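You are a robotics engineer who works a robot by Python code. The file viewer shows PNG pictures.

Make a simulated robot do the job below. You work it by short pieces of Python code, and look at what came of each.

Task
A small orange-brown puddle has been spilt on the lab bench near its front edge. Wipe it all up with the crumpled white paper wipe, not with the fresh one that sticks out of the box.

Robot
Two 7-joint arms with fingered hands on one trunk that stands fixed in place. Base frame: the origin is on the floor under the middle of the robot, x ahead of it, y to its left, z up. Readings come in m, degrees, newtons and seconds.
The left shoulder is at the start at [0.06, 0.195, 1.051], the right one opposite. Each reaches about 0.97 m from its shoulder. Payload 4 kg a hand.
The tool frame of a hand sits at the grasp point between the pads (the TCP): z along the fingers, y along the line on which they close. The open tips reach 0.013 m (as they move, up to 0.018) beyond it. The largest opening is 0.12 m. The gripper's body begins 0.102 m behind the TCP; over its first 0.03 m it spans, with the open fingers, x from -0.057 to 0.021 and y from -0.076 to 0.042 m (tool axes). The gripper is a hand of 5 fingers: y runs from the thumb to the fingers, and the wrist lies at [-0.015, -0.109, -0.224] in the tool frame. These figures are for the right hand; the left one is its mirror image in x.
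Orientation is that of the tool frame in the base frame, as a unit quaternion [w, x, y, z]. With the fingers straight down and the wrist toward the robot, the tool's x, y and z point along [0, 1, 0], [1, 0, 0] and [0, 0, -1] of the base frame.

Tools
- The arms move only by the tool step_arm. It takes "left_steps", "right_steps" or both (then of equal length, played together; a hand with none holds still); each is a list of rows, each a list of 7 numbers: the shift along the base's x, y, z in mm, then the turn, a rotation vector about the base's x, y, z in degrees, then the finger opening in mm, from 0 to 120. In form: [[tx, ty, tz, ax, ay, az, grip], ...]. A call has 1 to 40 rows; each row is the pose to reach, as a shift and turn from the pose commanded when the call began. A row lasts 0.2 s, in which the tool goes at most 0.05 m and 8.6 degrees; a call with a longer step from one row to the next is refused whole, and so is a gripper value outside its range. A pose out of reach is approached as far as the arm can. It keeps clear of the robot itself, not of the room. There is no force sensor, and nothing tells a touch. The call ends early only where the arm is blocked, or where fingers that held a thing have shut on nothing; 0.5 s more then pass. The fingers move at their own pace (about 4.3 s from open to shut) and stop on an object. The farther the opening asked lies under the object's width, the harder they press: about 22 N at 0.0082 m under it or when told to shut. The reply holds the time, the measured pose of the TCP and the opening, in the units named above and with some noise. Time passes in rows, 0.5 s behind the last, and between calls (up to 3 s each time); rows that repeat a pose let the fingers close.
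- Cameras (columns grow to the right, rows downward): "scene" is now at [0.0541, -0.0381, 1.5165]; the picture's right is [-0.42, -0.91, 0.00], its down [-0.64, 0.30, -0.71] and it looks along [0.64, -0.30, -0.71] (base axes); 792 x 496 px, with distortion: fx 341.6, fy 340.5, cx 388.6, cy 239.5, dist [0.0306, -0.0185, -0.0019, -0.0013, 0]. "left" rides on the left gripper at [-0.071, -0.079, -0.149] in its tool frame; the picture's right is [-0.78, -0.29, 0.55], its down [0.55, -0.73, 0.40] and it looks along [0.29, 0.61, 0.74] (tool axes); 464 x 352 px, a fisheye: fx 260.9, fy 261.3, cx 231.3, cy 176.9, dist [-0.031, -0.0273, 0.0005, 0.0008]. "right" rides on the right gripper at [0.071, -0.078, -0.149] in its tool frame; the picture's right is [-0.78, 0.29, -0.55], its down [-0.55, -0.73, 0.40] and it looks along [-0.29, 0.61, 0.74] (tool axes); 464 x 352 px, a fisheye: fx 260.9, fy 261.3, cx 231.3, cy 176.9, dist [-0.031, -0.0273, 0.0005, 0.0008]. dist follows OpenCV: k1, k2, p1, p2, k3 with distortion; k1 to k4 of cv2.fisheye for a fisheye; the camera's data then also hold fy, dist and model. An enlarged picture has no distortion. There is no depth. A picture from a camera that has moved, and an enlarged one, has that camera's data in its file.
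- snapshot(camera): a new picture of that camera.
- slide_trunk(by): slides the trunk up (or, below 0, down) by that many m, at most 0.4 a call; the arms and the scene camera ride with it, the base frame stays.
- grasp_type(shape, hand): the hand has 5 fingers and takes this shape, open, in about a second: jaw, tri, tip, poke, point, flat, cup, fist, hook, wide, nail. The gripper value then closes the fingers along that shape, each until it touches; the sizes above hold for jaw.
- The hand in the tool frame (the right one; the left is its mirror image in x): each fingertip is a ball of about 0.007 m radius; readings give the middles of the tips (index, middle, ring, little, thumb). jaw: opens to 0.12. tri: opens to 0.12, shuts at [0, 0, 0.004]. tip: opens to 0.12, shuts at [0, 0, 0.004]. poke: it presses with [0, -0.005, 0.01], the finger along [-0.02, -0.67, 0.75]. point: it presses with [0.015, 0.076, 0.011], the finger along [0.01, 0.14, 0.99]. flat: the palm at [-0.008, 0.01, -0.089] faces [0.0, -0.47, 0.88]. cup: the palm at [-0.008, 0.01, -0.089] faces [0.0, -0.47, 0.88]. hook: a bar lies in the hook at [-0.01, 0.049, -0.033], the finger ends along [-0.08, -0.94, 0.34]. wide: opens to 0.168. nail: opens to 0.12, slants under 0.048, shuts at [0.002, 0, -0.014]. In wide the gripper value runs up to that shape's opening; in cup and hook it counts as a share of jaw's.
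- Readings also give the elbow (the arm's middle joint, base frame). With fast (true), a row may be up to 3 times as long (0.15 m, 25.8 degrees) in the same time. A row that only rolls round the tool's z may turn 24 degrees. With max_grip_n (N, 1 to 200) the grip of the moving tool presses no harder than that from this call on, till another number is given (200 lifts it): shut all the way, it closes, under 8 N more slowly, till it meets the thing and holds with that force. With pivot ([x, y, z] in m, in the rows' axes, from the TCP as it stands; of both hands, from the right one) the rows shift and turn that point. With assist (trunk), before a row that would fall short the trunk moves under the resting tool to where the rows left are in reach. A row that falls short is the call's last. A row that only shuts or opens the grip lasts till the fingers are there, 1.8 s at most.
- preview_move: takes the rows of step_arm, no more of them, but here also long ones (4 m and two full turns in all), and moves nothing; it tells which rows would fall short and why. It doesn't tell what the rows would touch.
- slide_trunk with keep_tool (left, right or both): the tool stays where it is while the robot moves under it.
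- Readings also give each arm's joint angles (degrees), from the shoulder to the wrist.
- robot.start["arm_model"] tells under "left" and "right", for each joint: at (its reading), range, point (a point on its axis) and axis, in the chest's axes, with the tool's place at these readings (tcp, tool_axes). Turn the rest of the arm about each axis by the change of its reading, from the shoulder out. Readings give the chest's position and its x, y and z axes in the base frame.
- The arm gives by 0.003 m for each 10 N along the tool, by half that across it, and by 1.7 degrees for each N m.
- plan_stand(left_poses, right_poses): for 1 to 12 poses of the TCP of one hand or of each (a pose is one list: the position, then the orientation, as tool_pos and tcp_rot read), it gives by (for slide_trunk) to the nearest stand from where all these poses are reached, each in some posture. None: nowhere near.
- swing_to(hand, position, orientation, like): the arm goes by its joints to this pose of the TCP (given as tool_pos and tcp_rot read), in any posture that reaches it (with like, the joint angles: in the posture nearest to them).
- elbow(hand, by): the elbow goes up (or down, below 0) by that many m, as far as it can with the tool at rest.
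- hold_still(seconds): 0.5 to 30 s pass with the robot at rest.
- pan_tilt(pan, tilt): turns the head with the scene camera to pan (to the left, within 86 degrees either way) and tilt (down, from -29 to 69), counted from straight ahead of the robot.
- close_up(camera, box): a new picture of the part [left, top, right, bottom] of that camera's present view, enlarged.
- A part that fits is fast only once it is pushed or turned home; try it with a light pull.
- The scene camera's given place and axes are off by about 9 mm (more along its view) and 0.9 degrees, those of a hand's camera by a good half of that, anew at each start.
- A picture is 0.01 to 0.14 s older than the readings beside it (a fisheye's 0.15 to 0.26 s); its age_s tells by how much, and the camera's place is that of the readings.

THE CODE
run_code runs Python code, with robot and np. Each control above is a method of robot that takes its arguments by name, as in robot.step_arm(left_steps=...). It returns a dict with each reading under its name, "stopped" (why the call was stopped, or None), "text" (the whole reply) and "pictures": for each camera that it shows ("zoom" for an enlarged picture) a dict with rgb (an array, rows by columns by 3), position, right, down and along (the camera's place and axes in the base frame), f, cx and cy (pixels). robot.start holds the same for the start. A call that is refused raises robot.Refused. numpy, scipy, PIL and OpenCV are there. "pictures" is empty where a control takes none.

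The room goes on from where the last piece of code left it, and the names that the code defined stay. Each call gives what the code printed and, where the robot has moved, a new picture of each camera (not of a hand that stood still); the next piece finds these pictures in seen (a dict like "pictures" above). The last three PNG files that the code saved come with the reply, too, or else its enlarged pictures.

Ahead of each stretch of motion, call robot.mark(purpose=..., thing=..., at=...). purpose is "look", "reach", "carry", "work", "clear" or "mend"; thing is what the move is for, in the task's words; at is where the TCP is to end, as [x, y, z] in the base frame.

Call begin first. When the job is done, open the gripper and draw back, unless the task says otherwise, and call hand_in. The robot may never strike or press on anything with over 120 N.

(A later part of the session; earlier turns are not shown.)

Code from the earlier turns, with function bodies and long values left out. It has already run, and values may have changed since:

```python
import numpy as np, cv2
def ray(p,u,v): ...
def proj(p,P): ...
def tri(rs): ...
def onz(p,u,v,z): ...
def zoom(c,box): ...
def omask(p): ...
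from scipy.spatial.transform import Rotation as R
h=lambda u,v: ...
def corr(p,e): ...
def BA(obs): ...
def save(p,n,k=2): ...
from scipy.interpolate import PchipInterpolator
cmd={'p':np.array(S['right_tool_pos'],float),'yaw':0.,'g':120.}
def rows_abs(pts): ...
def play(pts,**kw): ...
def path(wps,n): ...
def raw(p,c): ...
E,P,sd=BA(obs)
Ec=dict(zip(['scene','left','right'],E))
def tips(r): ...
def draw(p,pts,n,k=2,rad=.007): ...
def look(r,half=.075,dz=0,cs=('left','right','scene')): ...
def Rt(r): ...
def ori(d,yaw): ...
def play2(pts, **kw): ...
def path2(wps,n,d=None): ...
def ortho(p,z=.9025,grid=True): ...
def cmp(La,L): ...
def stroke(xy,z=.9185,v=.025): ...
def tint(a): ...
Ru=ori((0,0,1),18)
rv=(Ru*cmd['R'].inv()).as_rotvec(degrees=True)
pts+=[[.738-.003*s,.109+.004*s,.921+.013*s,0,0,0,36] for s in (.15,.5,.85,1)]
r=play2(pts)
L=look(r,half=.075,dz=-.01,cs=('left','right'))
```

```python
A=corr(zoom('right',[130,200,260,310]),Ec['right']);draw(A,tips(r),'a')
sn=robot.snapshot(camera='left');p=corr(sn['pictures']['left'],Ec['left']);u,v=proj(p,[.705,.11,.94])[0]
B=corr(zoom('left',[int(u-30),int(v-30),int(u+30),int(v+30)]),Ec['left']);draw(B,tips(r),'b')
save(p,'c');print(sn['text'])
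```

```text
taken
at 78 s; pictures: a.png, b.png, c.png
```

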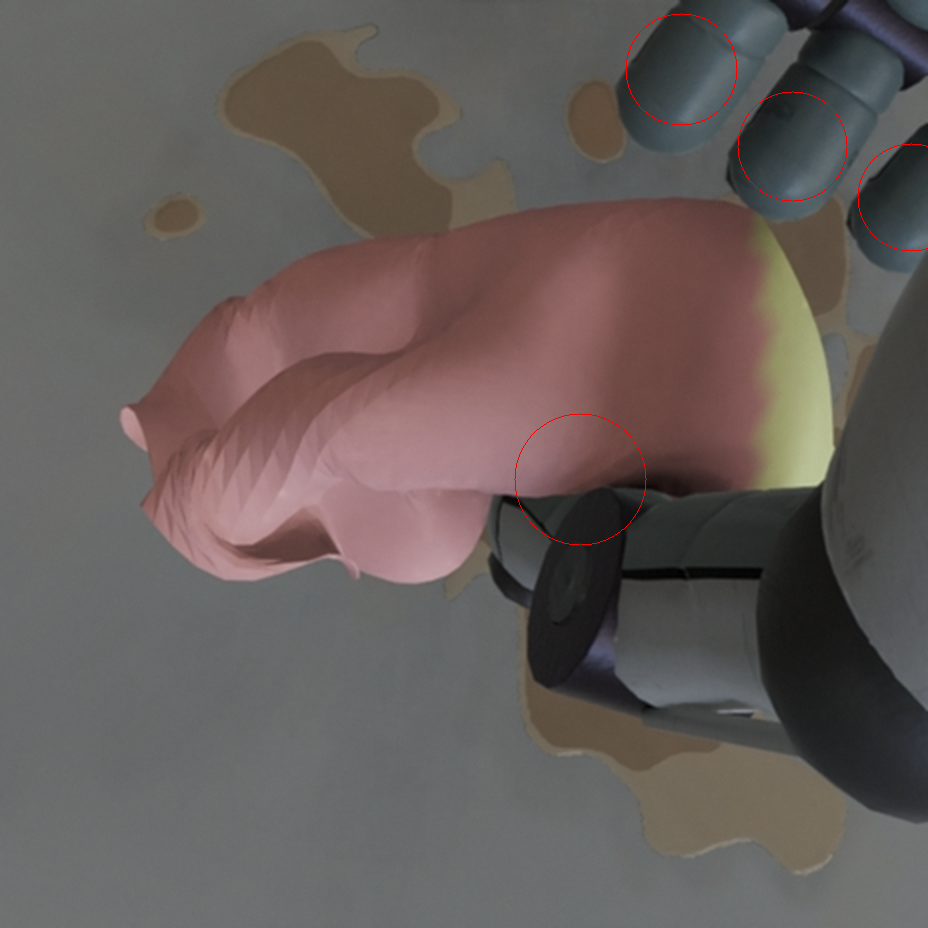

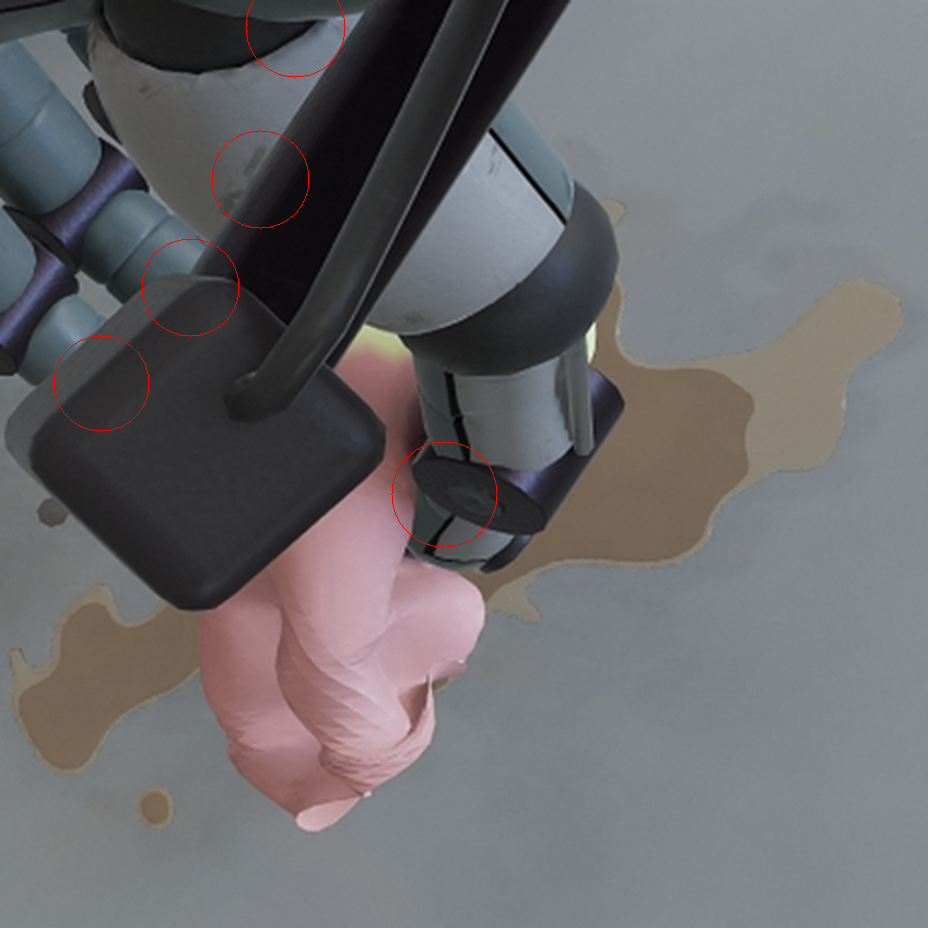

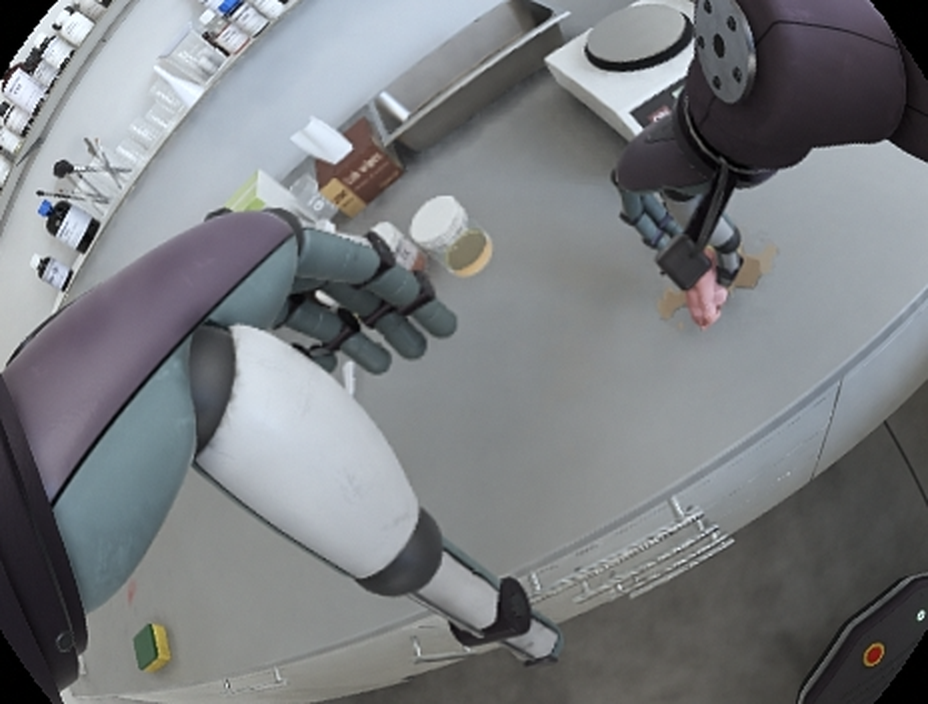

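```python
robot.mark(purpose='mend',thing='let the paper wipe slip off the thumb onto the puddle',at=[.763,.128,.923])
ey=cmd['R'].apply([0,1,0]);p0=cmd['p'].copy();pts=[]
n=12
for i in range(1,n+1):
    s=i/n;g=36+s*64;k=min(1,s/.4);k=k*k*(3-2*k)
    p=p0+ey*(g-36)/2000*.92+np.array([0,.006*s,0]);p[2]=.934-.011*k
    pts.append([*p,0,0,0,g])
print(robot.preview_move(right_steps=[list((np.array(t[:3])-cmd['p'])*1000)+list(t[3:]) for t in pts])['text'])
r=play2(pts)
L=look([.725,.11,.92],half=.085,cs=('left','right'))
```

```text
every row is in reach
right fingertips at the last pose, as now bent (base frame): [[0.784, 0.141, 0.918], [0.789, 0.125, 0.918], [0.794, 0.108, 0.923], [0.801, 0.096, 0.938], [0.737, 0.119, 0.919]]
stopped None t 80.9 cmd [0.763  0.1281 0.923 ] pos [0.761, 0.1277, 0.9256] roterr [-0.0927  0.0674  0.2318] grip 0.1002
[[0.0064, 0.057, 0.0036], [-0.0113, 0.0567, 0.0048], [-0.0272, 0.0584, 0.0011], [-0.0432, 0.0612, -0.0145], [-0.0001, -0.0582, 0.0038]] [-51.6, 76.3, -68.1, 66.4, -112.0, -40.7, 146.0] [0.3012, 0.0136, 1.2006]
at 81 s; pictures: scene, right, a.png, b.png
```

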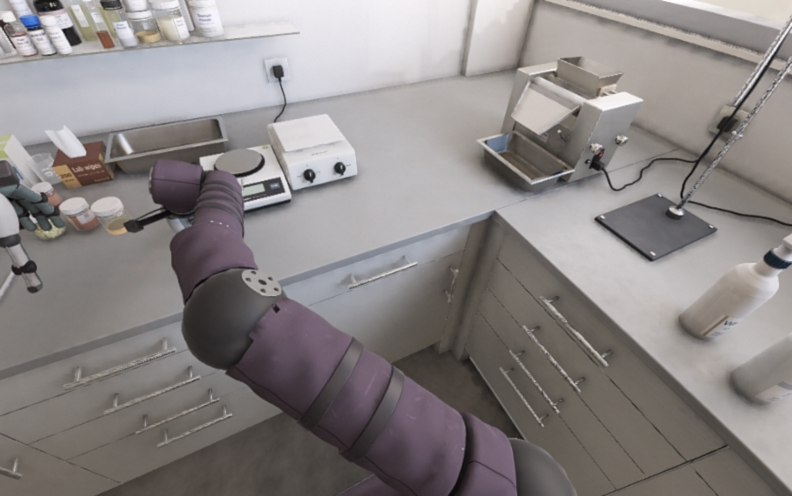

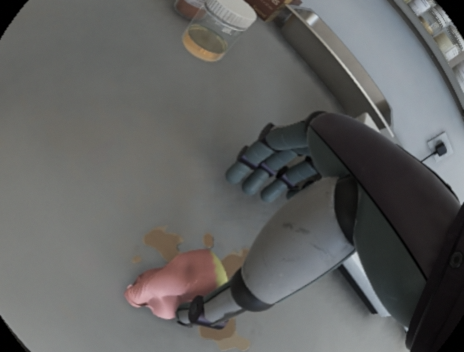

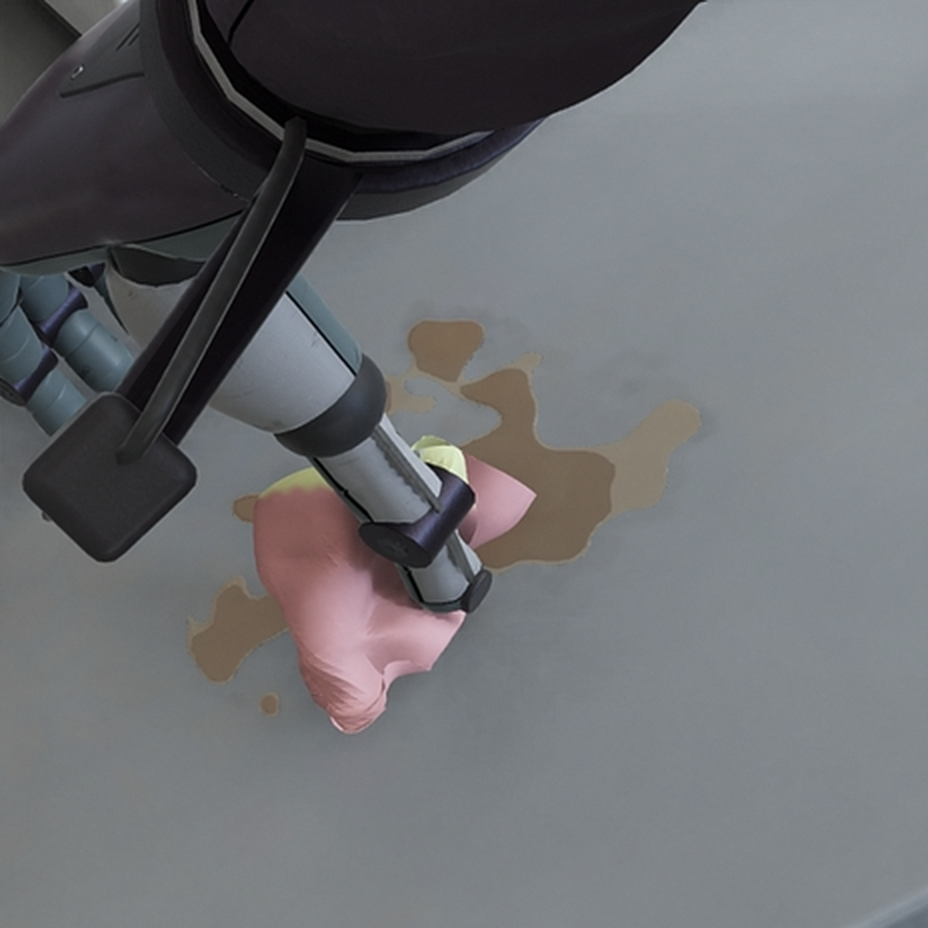

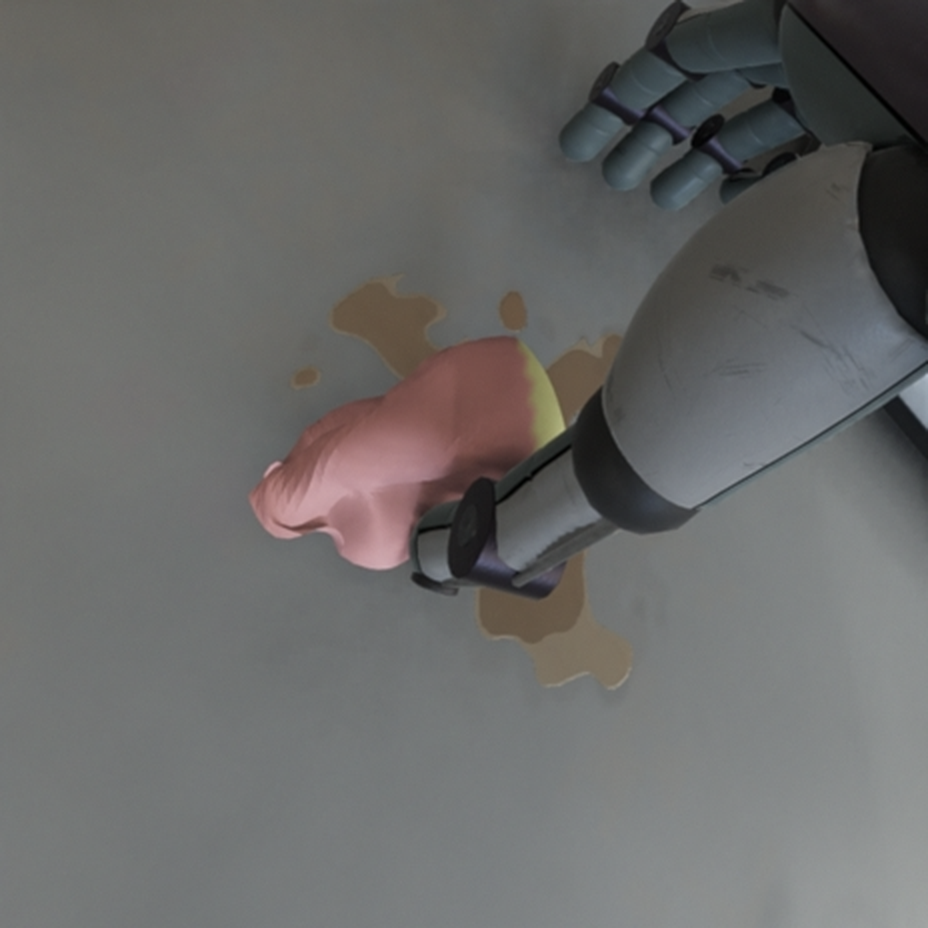

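```python
def T3(L,**kw):
    for n,o in kw.items():
        Pt,e=tri([ray(L[c],*h(*uv)) for c,uv in zip(('left','right','scene'),o) if uv]);print(n,Pt,'tool',Rt(r).inv().apply(Pt-r['right_tool_pos']),np.array(e))
T3(L,tip=[(335,726),(270,466)],corner=[(430,670),(339,555)],c2=[(355,733),(249,497)],pg=[(258,499),(519,341)],fold=[(360,642),(340,500)])
robot.mark(purpose='mend',thing='grip the crumpled paper wipe higher up',at=[.752,.1245,.938])
r=play2(path2([[.755,.1255,.927,0,0,0,100],[.75,.124,.938,0,0,0,100]],5))
La=L
L=look([.725,.11,.92],half=.085,cs=('left','right'))
```

```text
tip [0.6923 0.147  0.905 ] tool [ 0.0398 -0.0592  0.0206] [0.0015 0.0015]
corner [0.69   0.1236 0.9079] tool [ 0.0183 -0.0687  0.0178] [0.0015 0.0015]
c2 [0.6852 0.1458 0.9106] tool [ 0.0409 -0.0663  0.0151] [0.002 0.002]
pg [0.7429 0.1291 0.9288] tool [ 0.007  -0.0167 -0.0032] [0.0005 0.0005]
fold [0.6927 0.1356 0.9318] tool [ 0.0289 -0.0624 -0.0061] [0.0024 0.0024]
stopped None t 82.3 cmd [0.75  0.124 0.938] pos [0.7494, 0.1216, 0.938] roterr [-0.0674 -0.0927  0.2318] grip 0.1002
[[0.0064, 0.057, 0.0036], [-0.0113, 0.0567, 0.0048], [-0.0272, 0.0584, 0.0011], [-0.0432, 0.0612, -0.0145], [-0.0001, -0.0582, 0.0038]] [-54.0, 73.9, -68.3, 70.5, -112.2, -40.4, 144.4] [0.2915, 0.0127, 1.2181]
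at 82 s; pictures: scene, right, a.png, b.png
```

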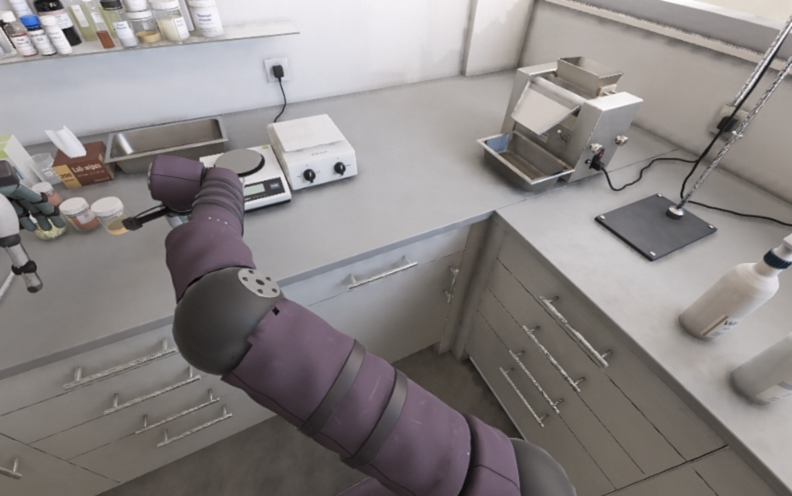

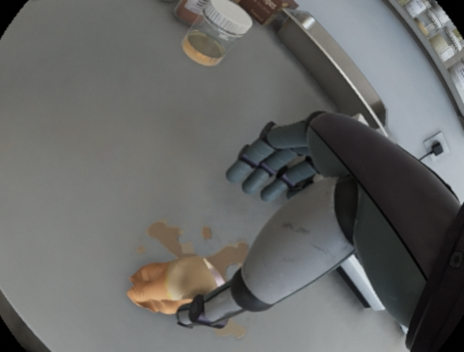

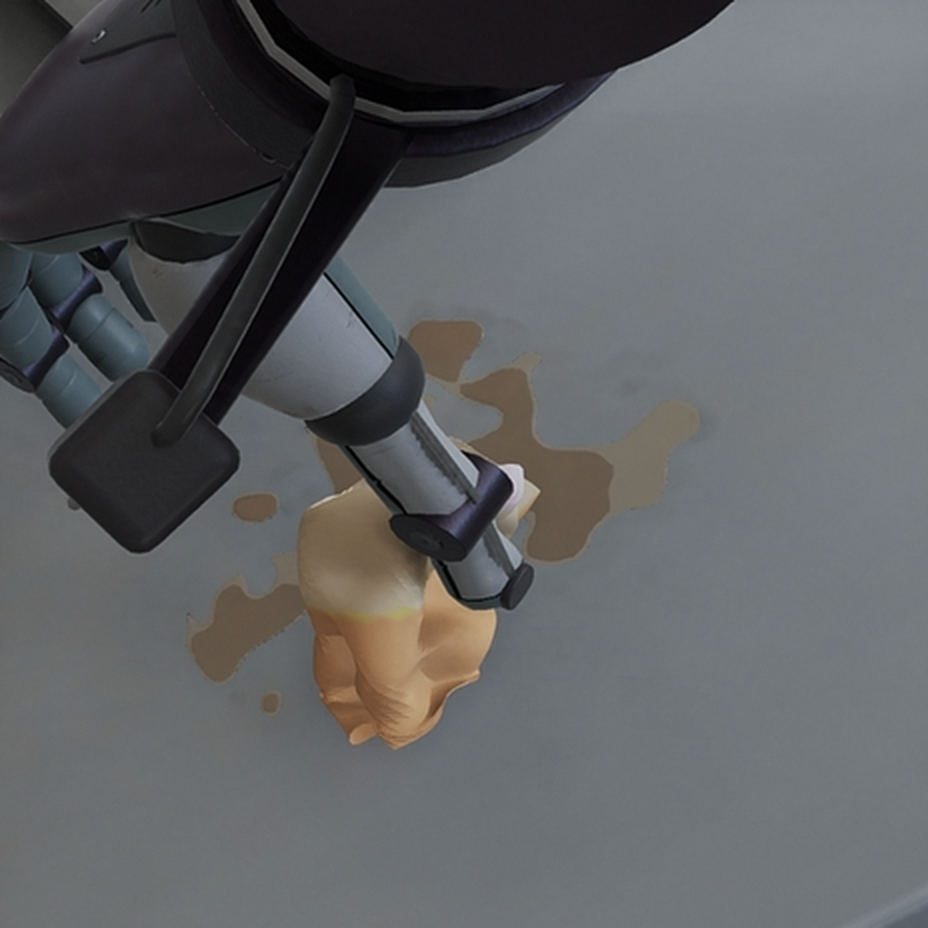

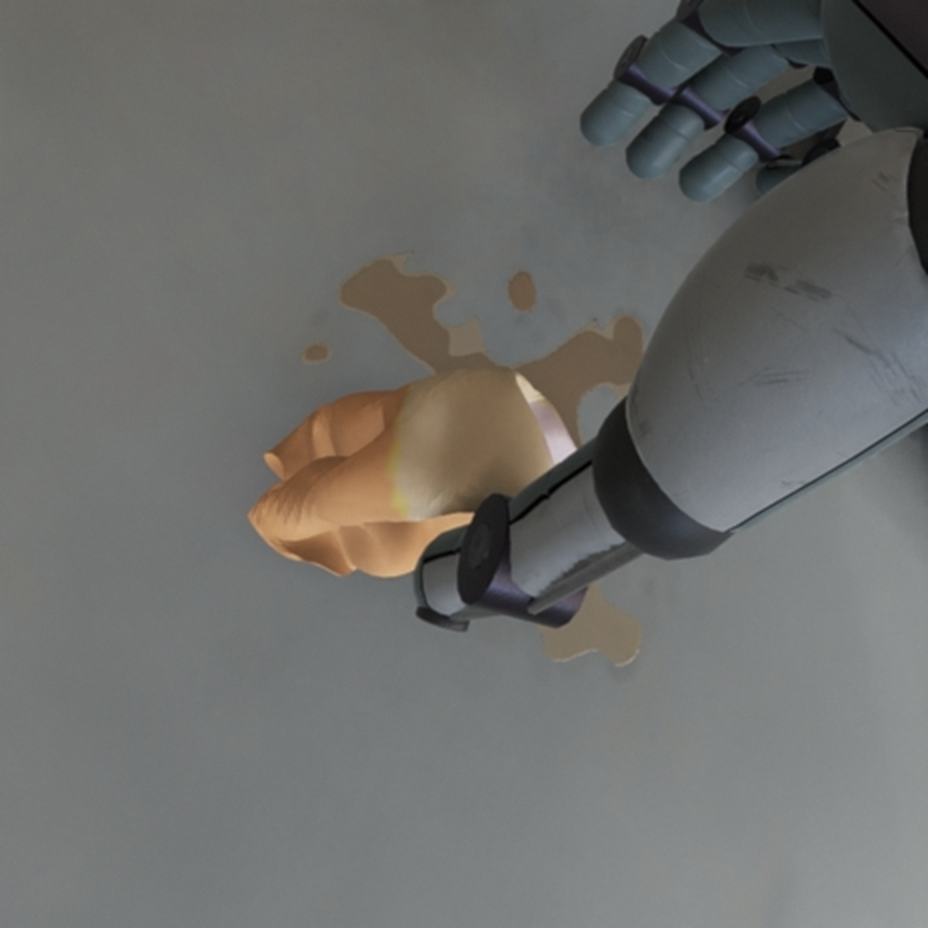

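```python
T3(L,tip=[(351,741),(266,456)],corner=[(478,671),(355,571)],c2=[(396,749),(249,517)],pg=[(303,512),(516,373)],fold=[(421,668),(338,528)],band=[(420,614),(408,515)],band2=[(345,617),(388,430)])
A=corr(zoom('right',[115,235,245,335]),Ec['right']);draw(A,tips(r),'a')
p=corr(robot.snapshot(camera='left')['pictures']['left'],Ec['left']);u,v=proj(p,[.705,.11,.925])[0]
B=corr(zoom('left',[int(u-30),int(v-30),int(u+30),int(v+30)]),Ec['left']);draw(B,tips(r),'b')
print(tips(r))
```

```text
tip [0.6851 0.1456 0.9089] tool [ 0.0429 -0.0536  0.029 ] [0.0002 0.0002]
corner [0.6819 0.1159 0.9123] tool [ 0.0158 -0.066   0.0256] [0.0004 0.0004]
c2 [0.675  0.14   0.9142] tool [ 0.0408 -0.065   0.0236] [0.0003 0.0003]
pg [0.7171 0.1276 0.9535] tool [ 0.0158 -0.0288 -0.0156] [0.0002 0.0002]
fold [0.6824 0.1274 0.927 ] tool [ 0.0265 -0.0619  0.0109] [0.0008 0.0008]
band [0.6913 0.1203 0.9321] tool [ 0.017  -0.0556  0.0058] [0.0002 0.0002]
band2 [0.6983 0.1341 0.936 ] tool [ 0.0279 -0.0446  0.0019] [0.0013 0.0013]
[[0.8015 0.1455 0.9345]
 [0.8068 0.1286 0.9333]
 [0.8134 0.114  0.937 ]
 [0.821  0.0997 0.9526]
 [0.6942 0.1033 0.9341]]
at 82 s; pictures: a.png, b.png
```

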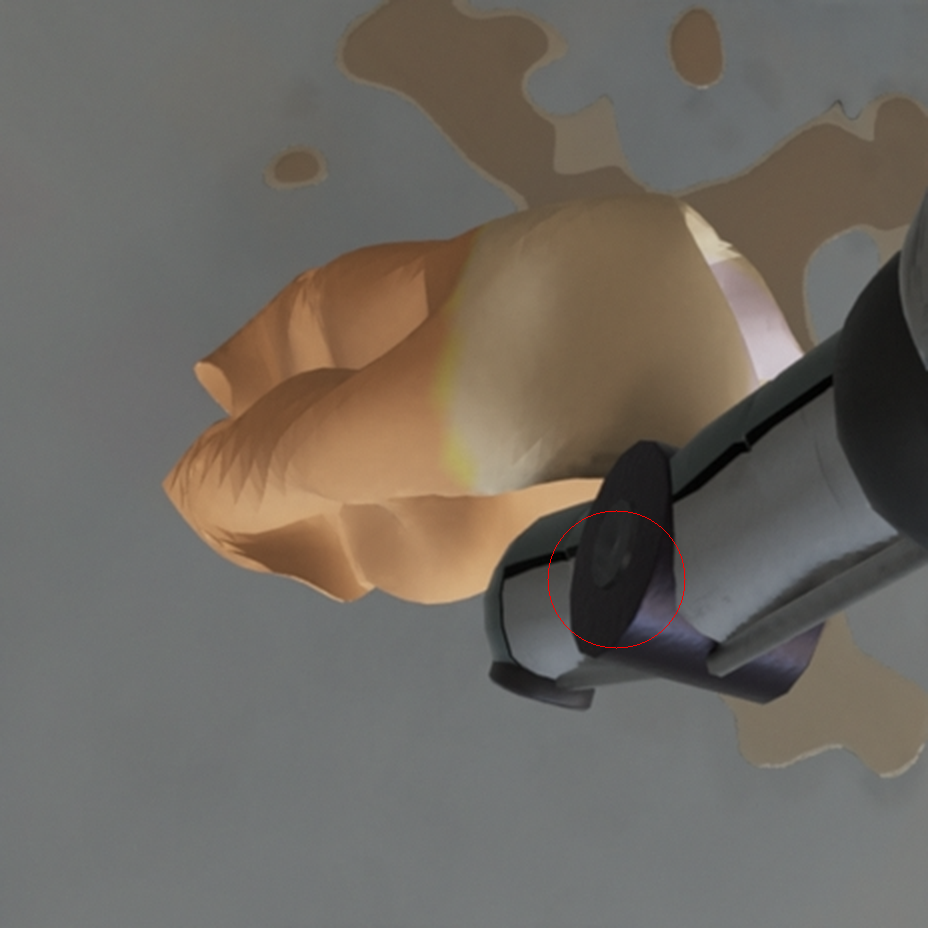

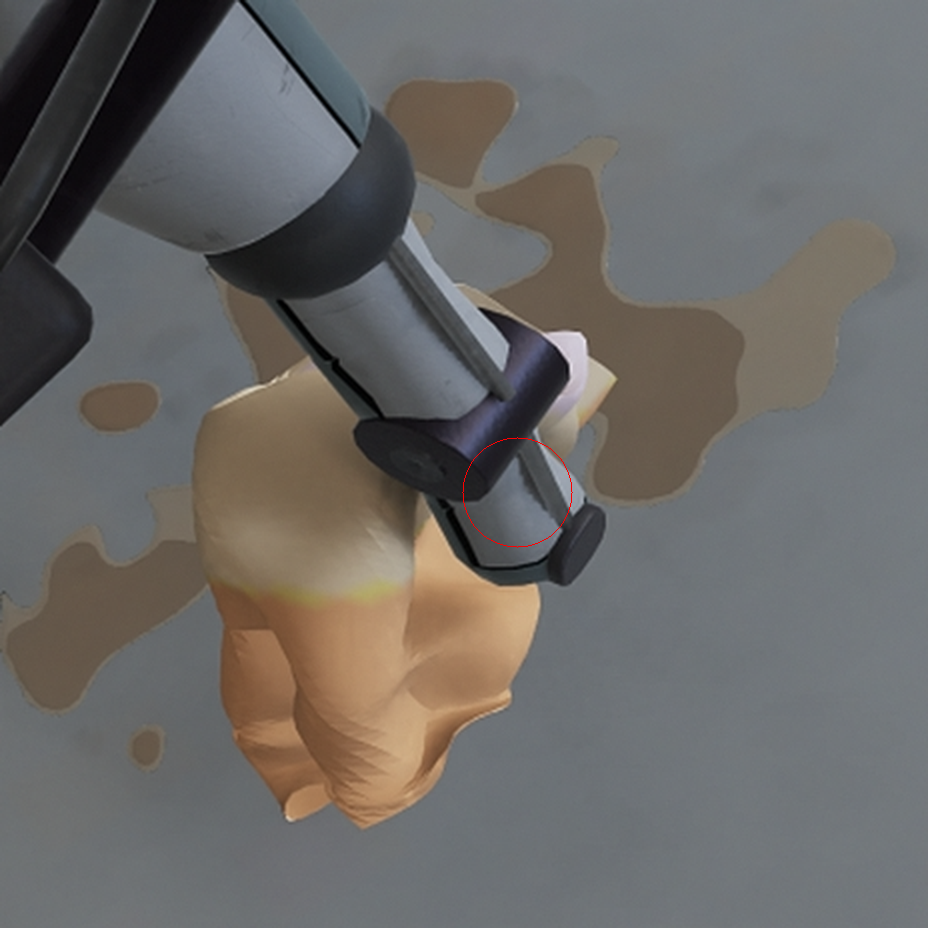

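```python
tgt=np.array([.7145,.1165,.9375]);p0=cmd['p'].copy()
robot.mark(purpose='reach',thing='top of the crumpled paper wipe',at=[float(x) for x in tgt])
pts=[];n=17
for i in range(1,n+1):
    s=i/n;pts.append([*(p0+(tgt-p0)*min(1,s/.78)),0,0,0,100-s*88])
pts.append([*tgt,0,0,0,0])
r=play2(pts,max_grip_n=12)
L=look([.72,.11,.92],half=.075,cs=('left','right'));draw(L['right'],tips(r),'b')
```

```text
stopped None t 87.0 cmd [0.7145 0.1165 0.9375] pos [0.7144, 0.1142, 0.9383] roterr [-0.0674 -0.0927  0.2318] grip 0.0063
[[0.006, 0.0095, 0.0034], [-0.011, 0.009, 0.0041], [-0.0281, 0.0062, -0.0004], [-0.0423, 0.0077, -0.0151], [0.0012, -0.0046, 0.0023]] [-59.8, 69.1, -66.4, 82.7, -110.4, -35.6, 138.2] [0.2565, 0.0194, 1.2509]
at 87 s; pictures: scene, right, a.png, b.png
```

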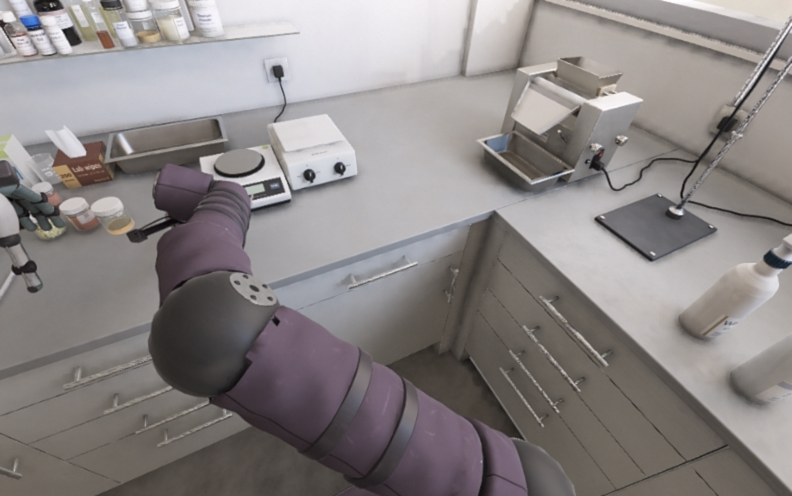

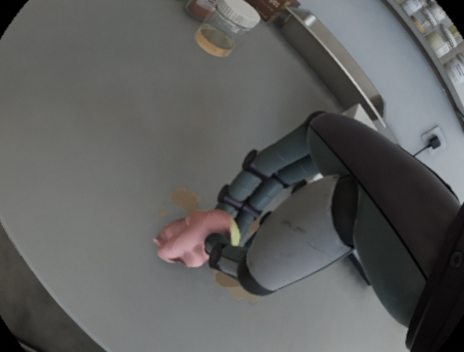

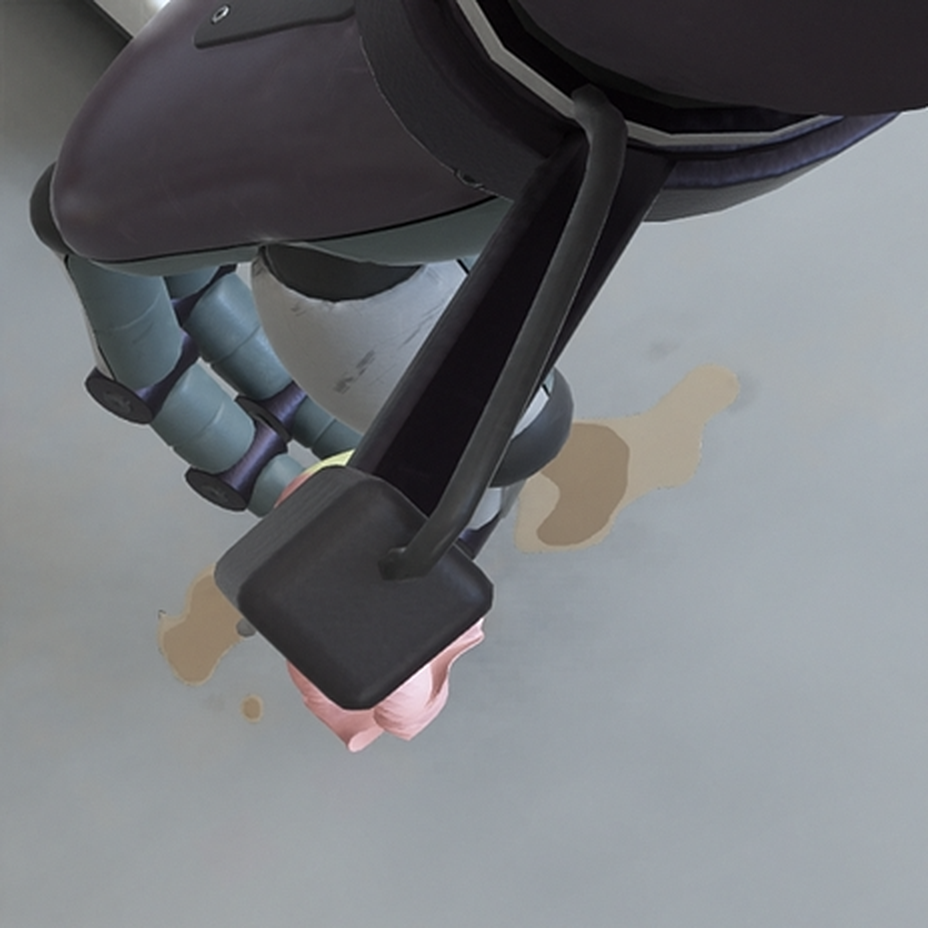

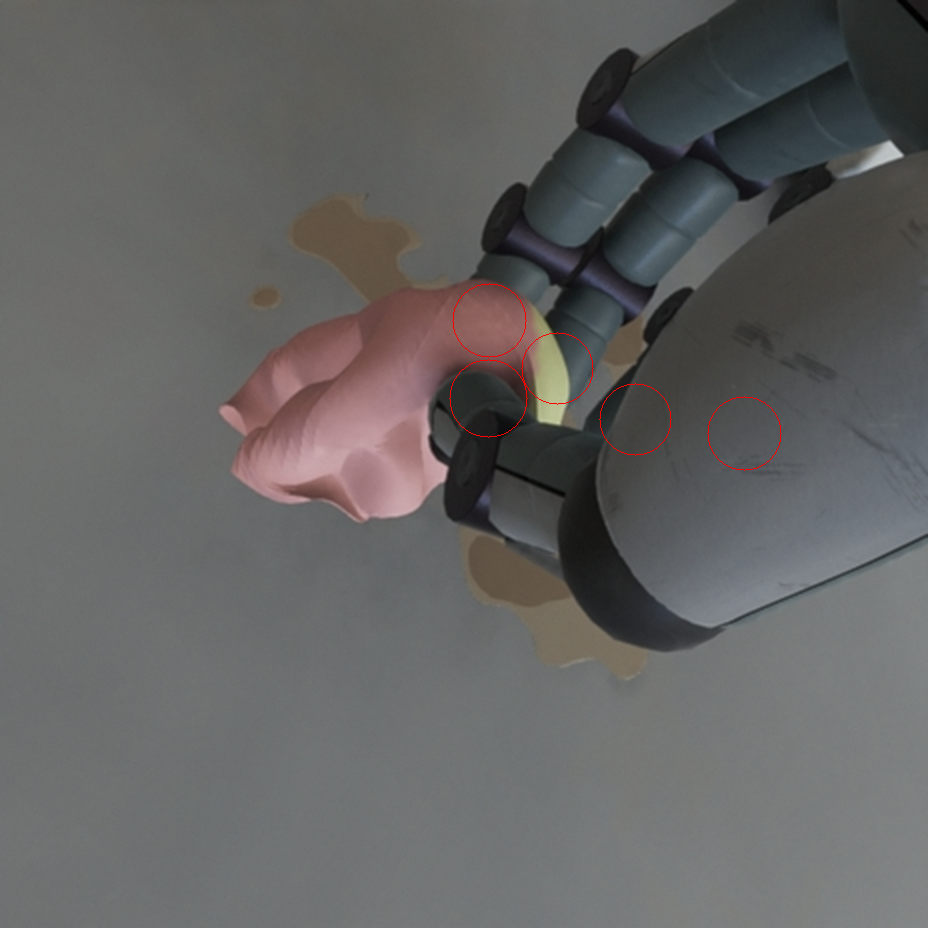

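```python
print(robot.preview_move(right_steps=[list((np.array(t)-cmd['p'])*1000)+[0,0,0,0] for t in ((.735,.1,.921),(.73,.04,.921),(.79,.07,.921),(.77,.15,.921),(.71,.15,.921))])['text'])
La=L
r=stroke([(.729,.11,.927),(.735,.097,.921),(.731,.075,.9205),(.727,.05,.9205)],v=.014)
L=look([.73,.095,.905],half=.08,cs=('left','right'))
save(np.hstack([ortho(L['left'],.902),ortho(L['right'],.901)]),'c',1)
```

```text
every row is in reach
right fingertips at the last pose, as now bent (base frame): [[0.716, 0.158, 0.917], [0.721, 0.142, 0.917], [0.723, 0.124, 0.921], [0.729, 0.112, 0.936], [0.704, 0.149, 0.919]]
stopped None t 93.6 cmd [0.727  0.05   0.9205] pos [0.7258, 0.0494, 0.92] roterr [-0.16   -0.0253  0.2989] grip 0.0023
[[0.0039, 0.0088, 0.0047], [-0.0116, 0.0071, 0.0041], [-0.0276, 0.0031, -0.0001], [-0.0418, 0.0057, -0.0147], [0.0009, -0.0045, 0.0029]] [-54.3, 64.3, -61.8, 88.1, -106.7, -31.4, 125.8] [0.2757, -0.0127, 1.2657]
at 94 s; pictures: scene, right, a.png, b.png, c.png
```

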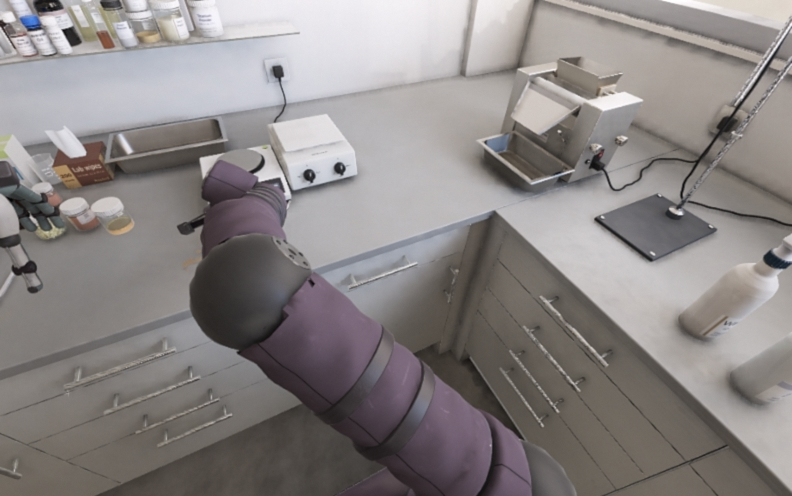

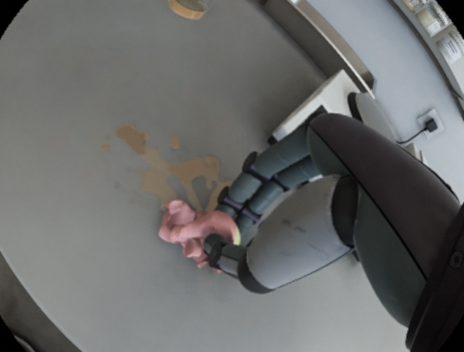

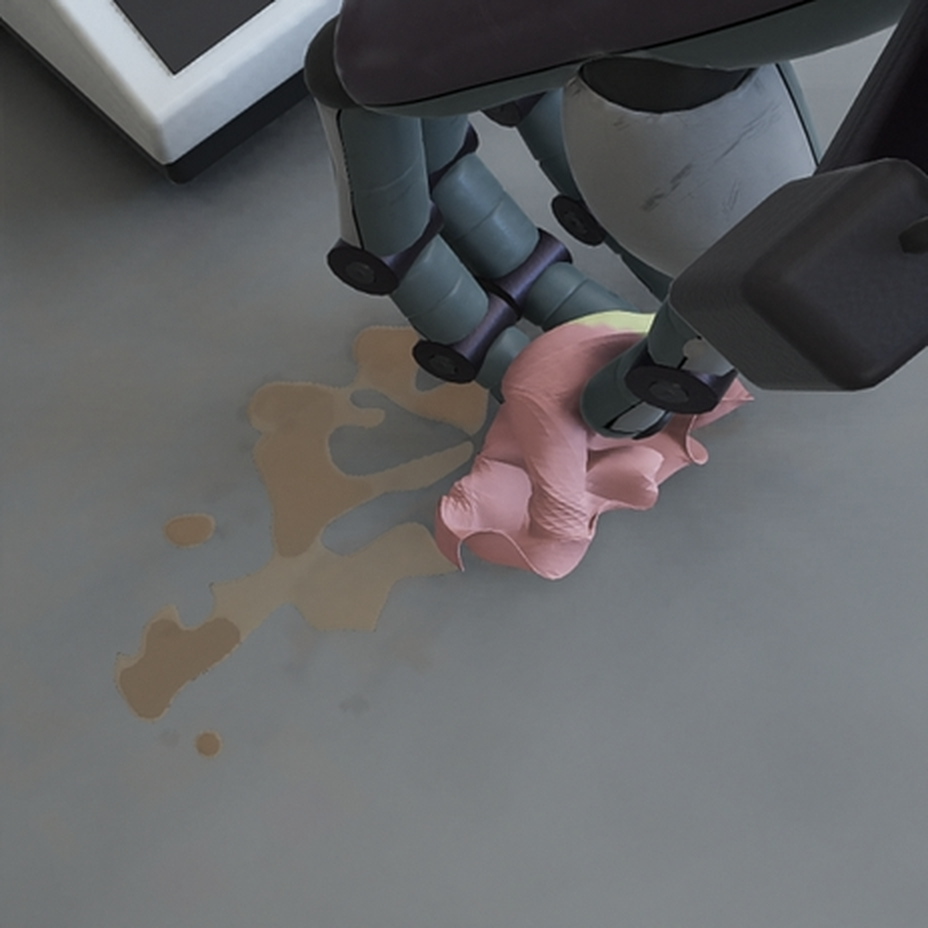

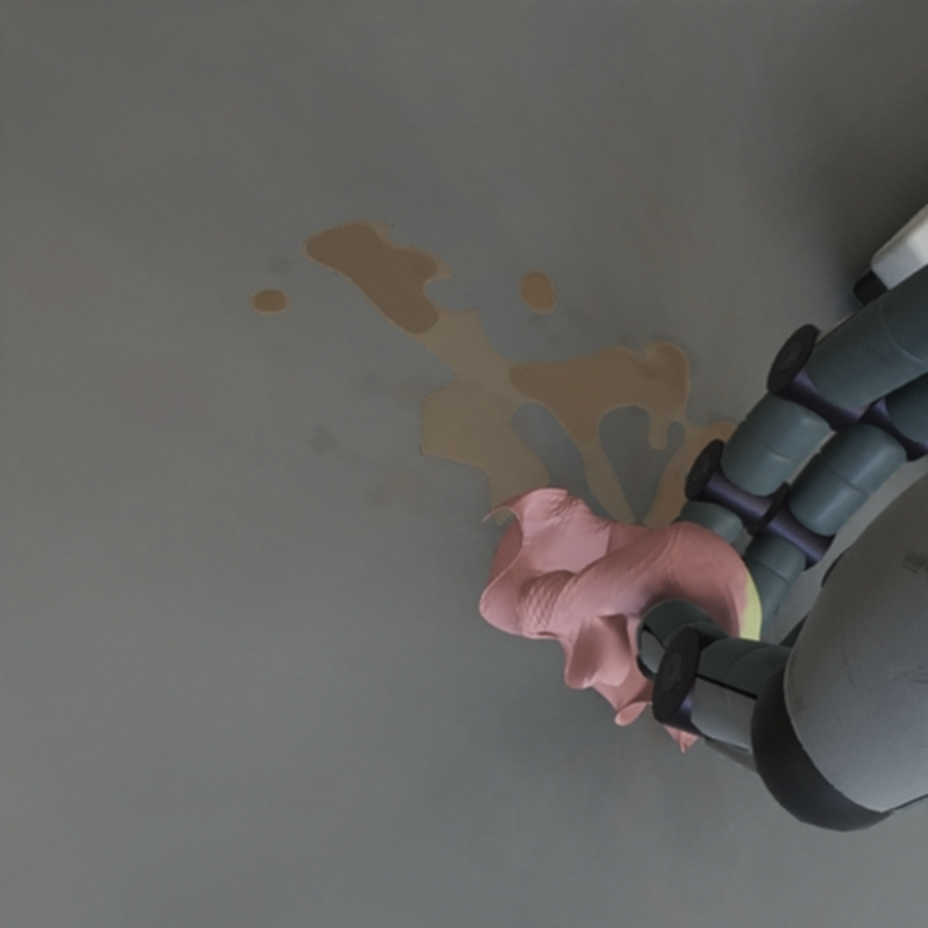

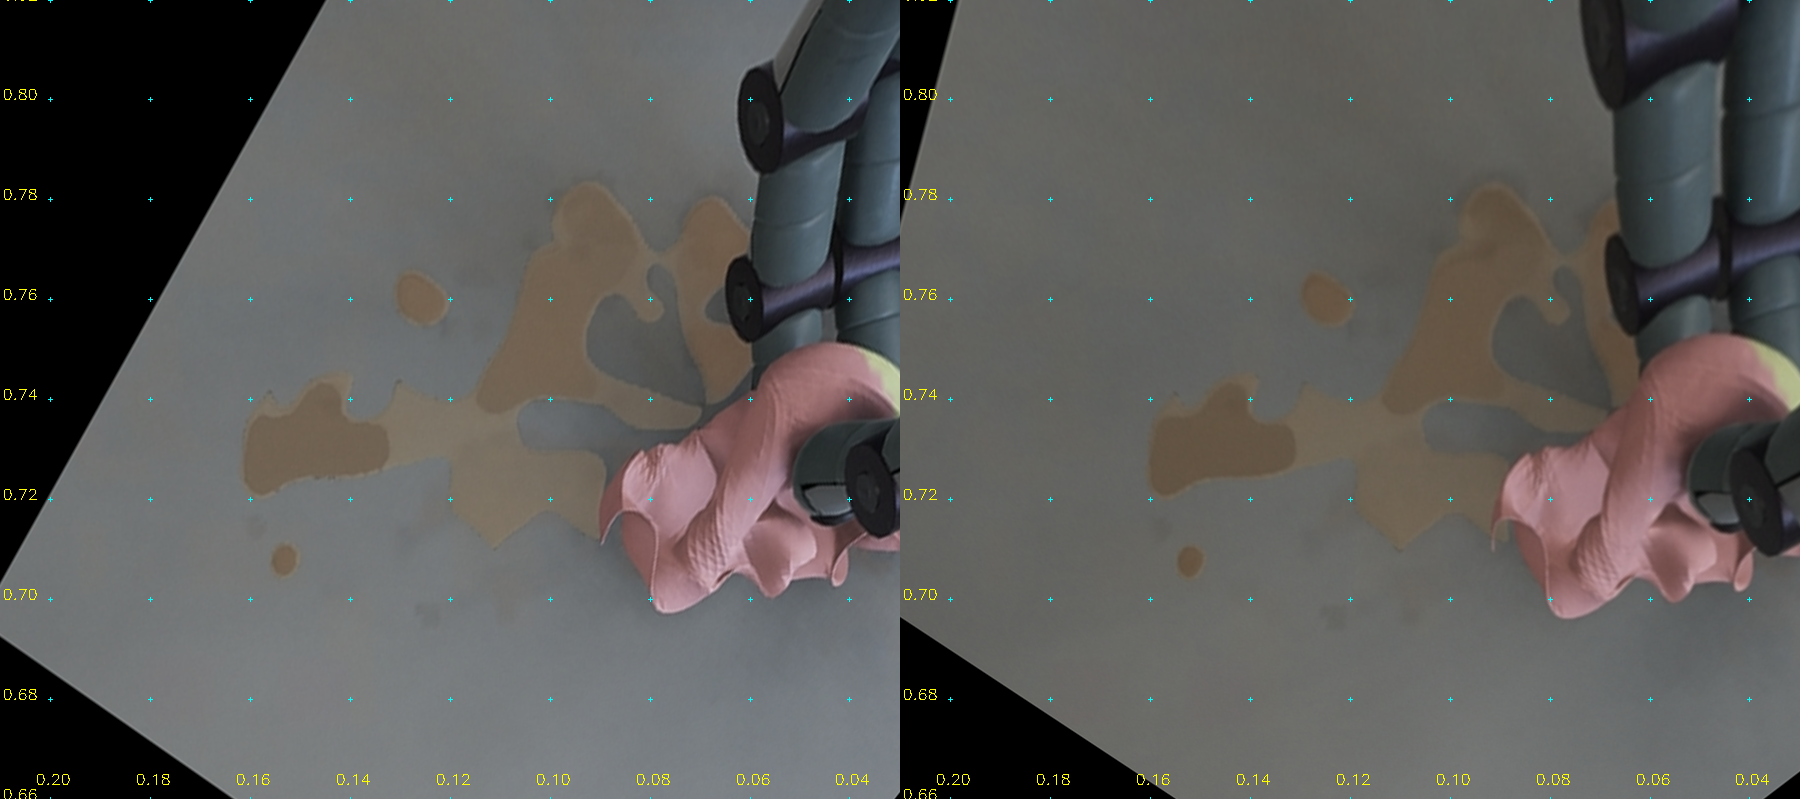

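```python
T3(L,pip=[(362,268),(792,360)],dip=[(443,360),(703,470)],a=[(461,570),(486,518)],b=[(555,578),(483,610)],c=[(752,398),(684,751)],d=[(700,462),(620,722)])
print(P['on'],P['pBL'],P['pTL'])
p=corr(robot.snapshot(camera='left')['pictures']['left'],Ec['left']);u,v=proj(p,[.76,.03,.95])[0]
B=corr(zoom('left',[int(u-55),int(v-55),int(u+55),int(v+55)]),Ec['left']);draw(B,tips(r),'b')
```

```text
pip [0.7566 0.0751 0.9532] tool [ 0.0147  0.0373 -0.0332] [0.0001 0.0001]
dip [0.7458 0.0681 0.9226] tool [ 0.0115  0.0249 -0.0027] [0.0006 0.0006]
a [0.7081 0.0913 0.9073] tool [ 0.0453 -0.0037  0.0125] [0.0004 0.0004]
b [0.6972 0.0781 0.9023] tool [ 0.0363 -0.0181  0.0176] [0.0005 0.0005]
c [0.7027 0.0321 0.914 ] tool [-0.0092 -0.0273  0.006 ] [0.0006 0.0006]
d [0.7033 0.0421 0.9008] tool [ 0.0002 -0.0237  0.0192] [0.0009 0.0009]
[0.8693 0.0439 0.9589] [0.849  0.066  0.9446] [0.8933 0.0657 0.966 ]
at 94 s; pictures: b.png
```

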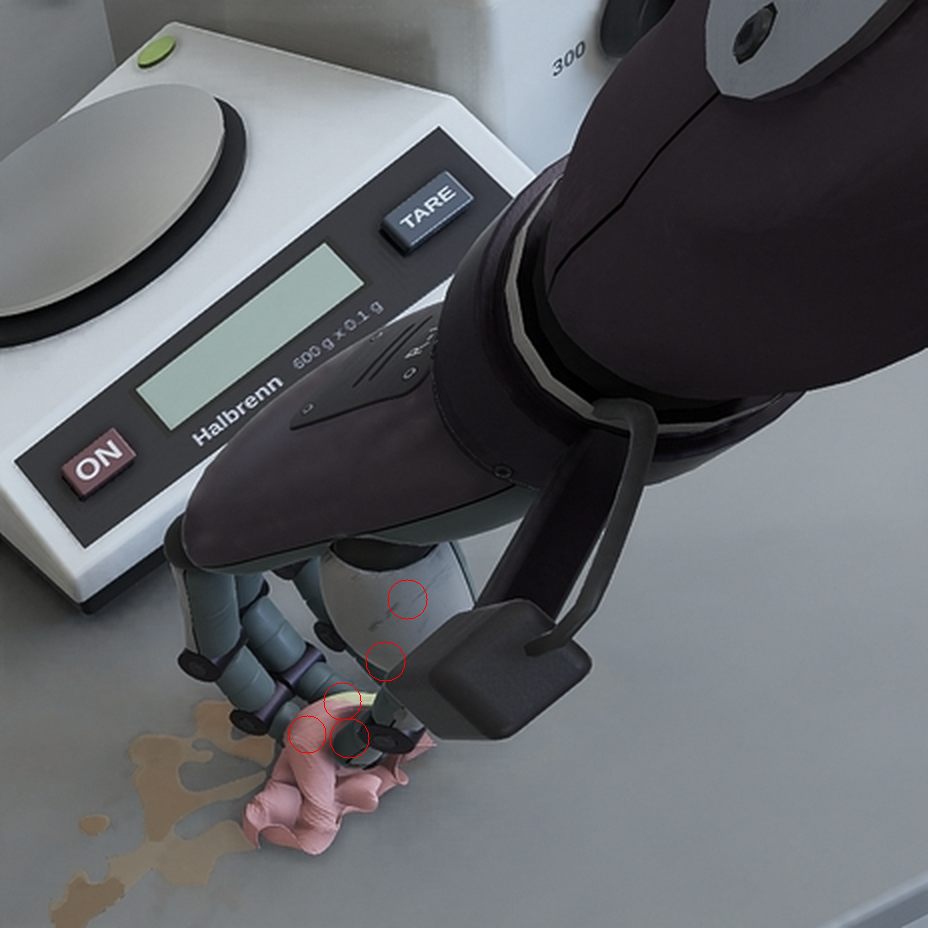

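```python
def stroke(xy,z=.919,v=.015,Rn=None,frac=.15,prev=False):
    W=np.array([cmd['p']]+[[p[0],p[1],p[2] if len(p)>2 else z] for p in xy])
    d=np.r_[0,np.cumsum(np.linalg.norm(np.diff(W,axis=0),axis=1))]
    f=PchipInterpolator(d,W);u=np.linspace(0,d[-1],3000);Q=f(u);s=np.r_[0,np.cumsum(np.linalg.norm(np.diff(Q,axis=0),axis=1))]
    n=int(np.ceil(s[-1]/(v*.2)));w=np.ones(n);w[0]=w[-1]=.5
    Q=f(np.interp(np.cumsum(w)/w.sum()*s[-1],s,u))
    R0=cmd['R'];rv=np.zeros(3) if Rn is None else (Rn*R0.inv()).as_rotvec()
    k=np.clip(np.arange(1,n+1)/(n*frac),0,1);k=k*k*(3-2*k)
    Rs=[R.from_rotvec(rv*a)*R0 for a in k]
    if prev:
        ii=np.linspace(0,n-1,min(n,30)).astype(int)
        t=robot.preview_move(right_steps=[[*((Q[i]-cmd['p'])*1000),*np.degrees(rv*k[i]),0] for i in ii])['text'];print(t)
        assert t.startswith('every row')
    robot.mark(purpose='work',thing='wipe the puddle with the crumpled paper wipe',at=[float(x) for x in Q[-1]])
    for ch in np.array_split(np.arange(n),int(np.ceil(n/40))):
        r=play2([[*Q[i],*(Rs[i]*cmd['R'].inv()).as_rotvec(degrees=True),0] for i in ch])
        if r['stopped']: break
    return r
def view():
    L=look([.735,.095,.905],half=.085,cs=('left','right'))
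    save(np.hstack([ortho(L['left'],.902),ortho(L['right'],.901)]),'c',1);return L
r=stroke([(.755,.044,.92),(.782,.052),(.788,.08),(.775,.112),(.755,.138),(.735,.146),(.724,.13),(.745,.10),(.755,.07),(.755,.04)],Rn=ori((0,-.22,.975),16),frac=.16,prev=True)
L=view()
```

```text
every row is in reach
right fingertips at the last pose, as now bent (base frame): [[0.762, 0.047, 0.916], [0.764, 0.031, 0.917], [0.764, 0.013, 0.92], [0.767, -0.001, 0.935], [0.749, 0.039, 0.915]]
stopped None t 100.7 cmd [0.7857 0.0913 0.919 ] pos [0.7847, 0.09, 0.9199] roterr [-0.0502  0.0008 -0.1372] grip 0.0022
[[0.0039, 0.0088, 0.0047], [-0.0116, 0.0071, 0.0041], [-0.0276, 0.0031, -0.0001], [-0.0418, 0.0057, -0.0147], [0.0009, -0.0045, 0.0029]] [-48.1, 64.2, -45.5, 83.4, -84.6, -10.8, 103.3] [0.3003, -0.0251, 1.2518]
stopped None t 107.7 cmd [0.7241 0.129  0.919 ] pos [0.7244, 0.1281, 0.9191] roterr [-0.0502  0.0008 -0.1372] grip 0.0022
[[0.0039, 0.0088, 0.0047], [-0.0116, 0.0071, 0.0041], [-0.0276, 0.0031, -0.0001], [-0.0418, 0.0057, -0.0147], [0.0009, -0.0045, 0.0029]] [-62.1, 66.5, -52.5, 93.5, -66.1, -12.2, 94.7] [0.241, 0.0283, 1.2585]
stopped None t 114.7 cmd [0.755 0.04  0.919] pos [0.7549, 0.0374, 0.9206] roterr [-0.0502  0.0008 -0.1372] grip 0.0022
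[[0.0039, 0.0088, 0.0047], [-0.0116, 0.0071, 0.0041], [-0.0276, 0.0031, -0.0001], [-0.0418, 0.0057, -0.0147], [0.0009, -0.0045, 0.0029]] [-56.1, 65.0, -56.7, 95.1, -63.6, -20.1, 87.0] [0.2702, 0.0001, 1.2614]
at 115 s; pictures: scene, right, a.png, b.png, c.png
```

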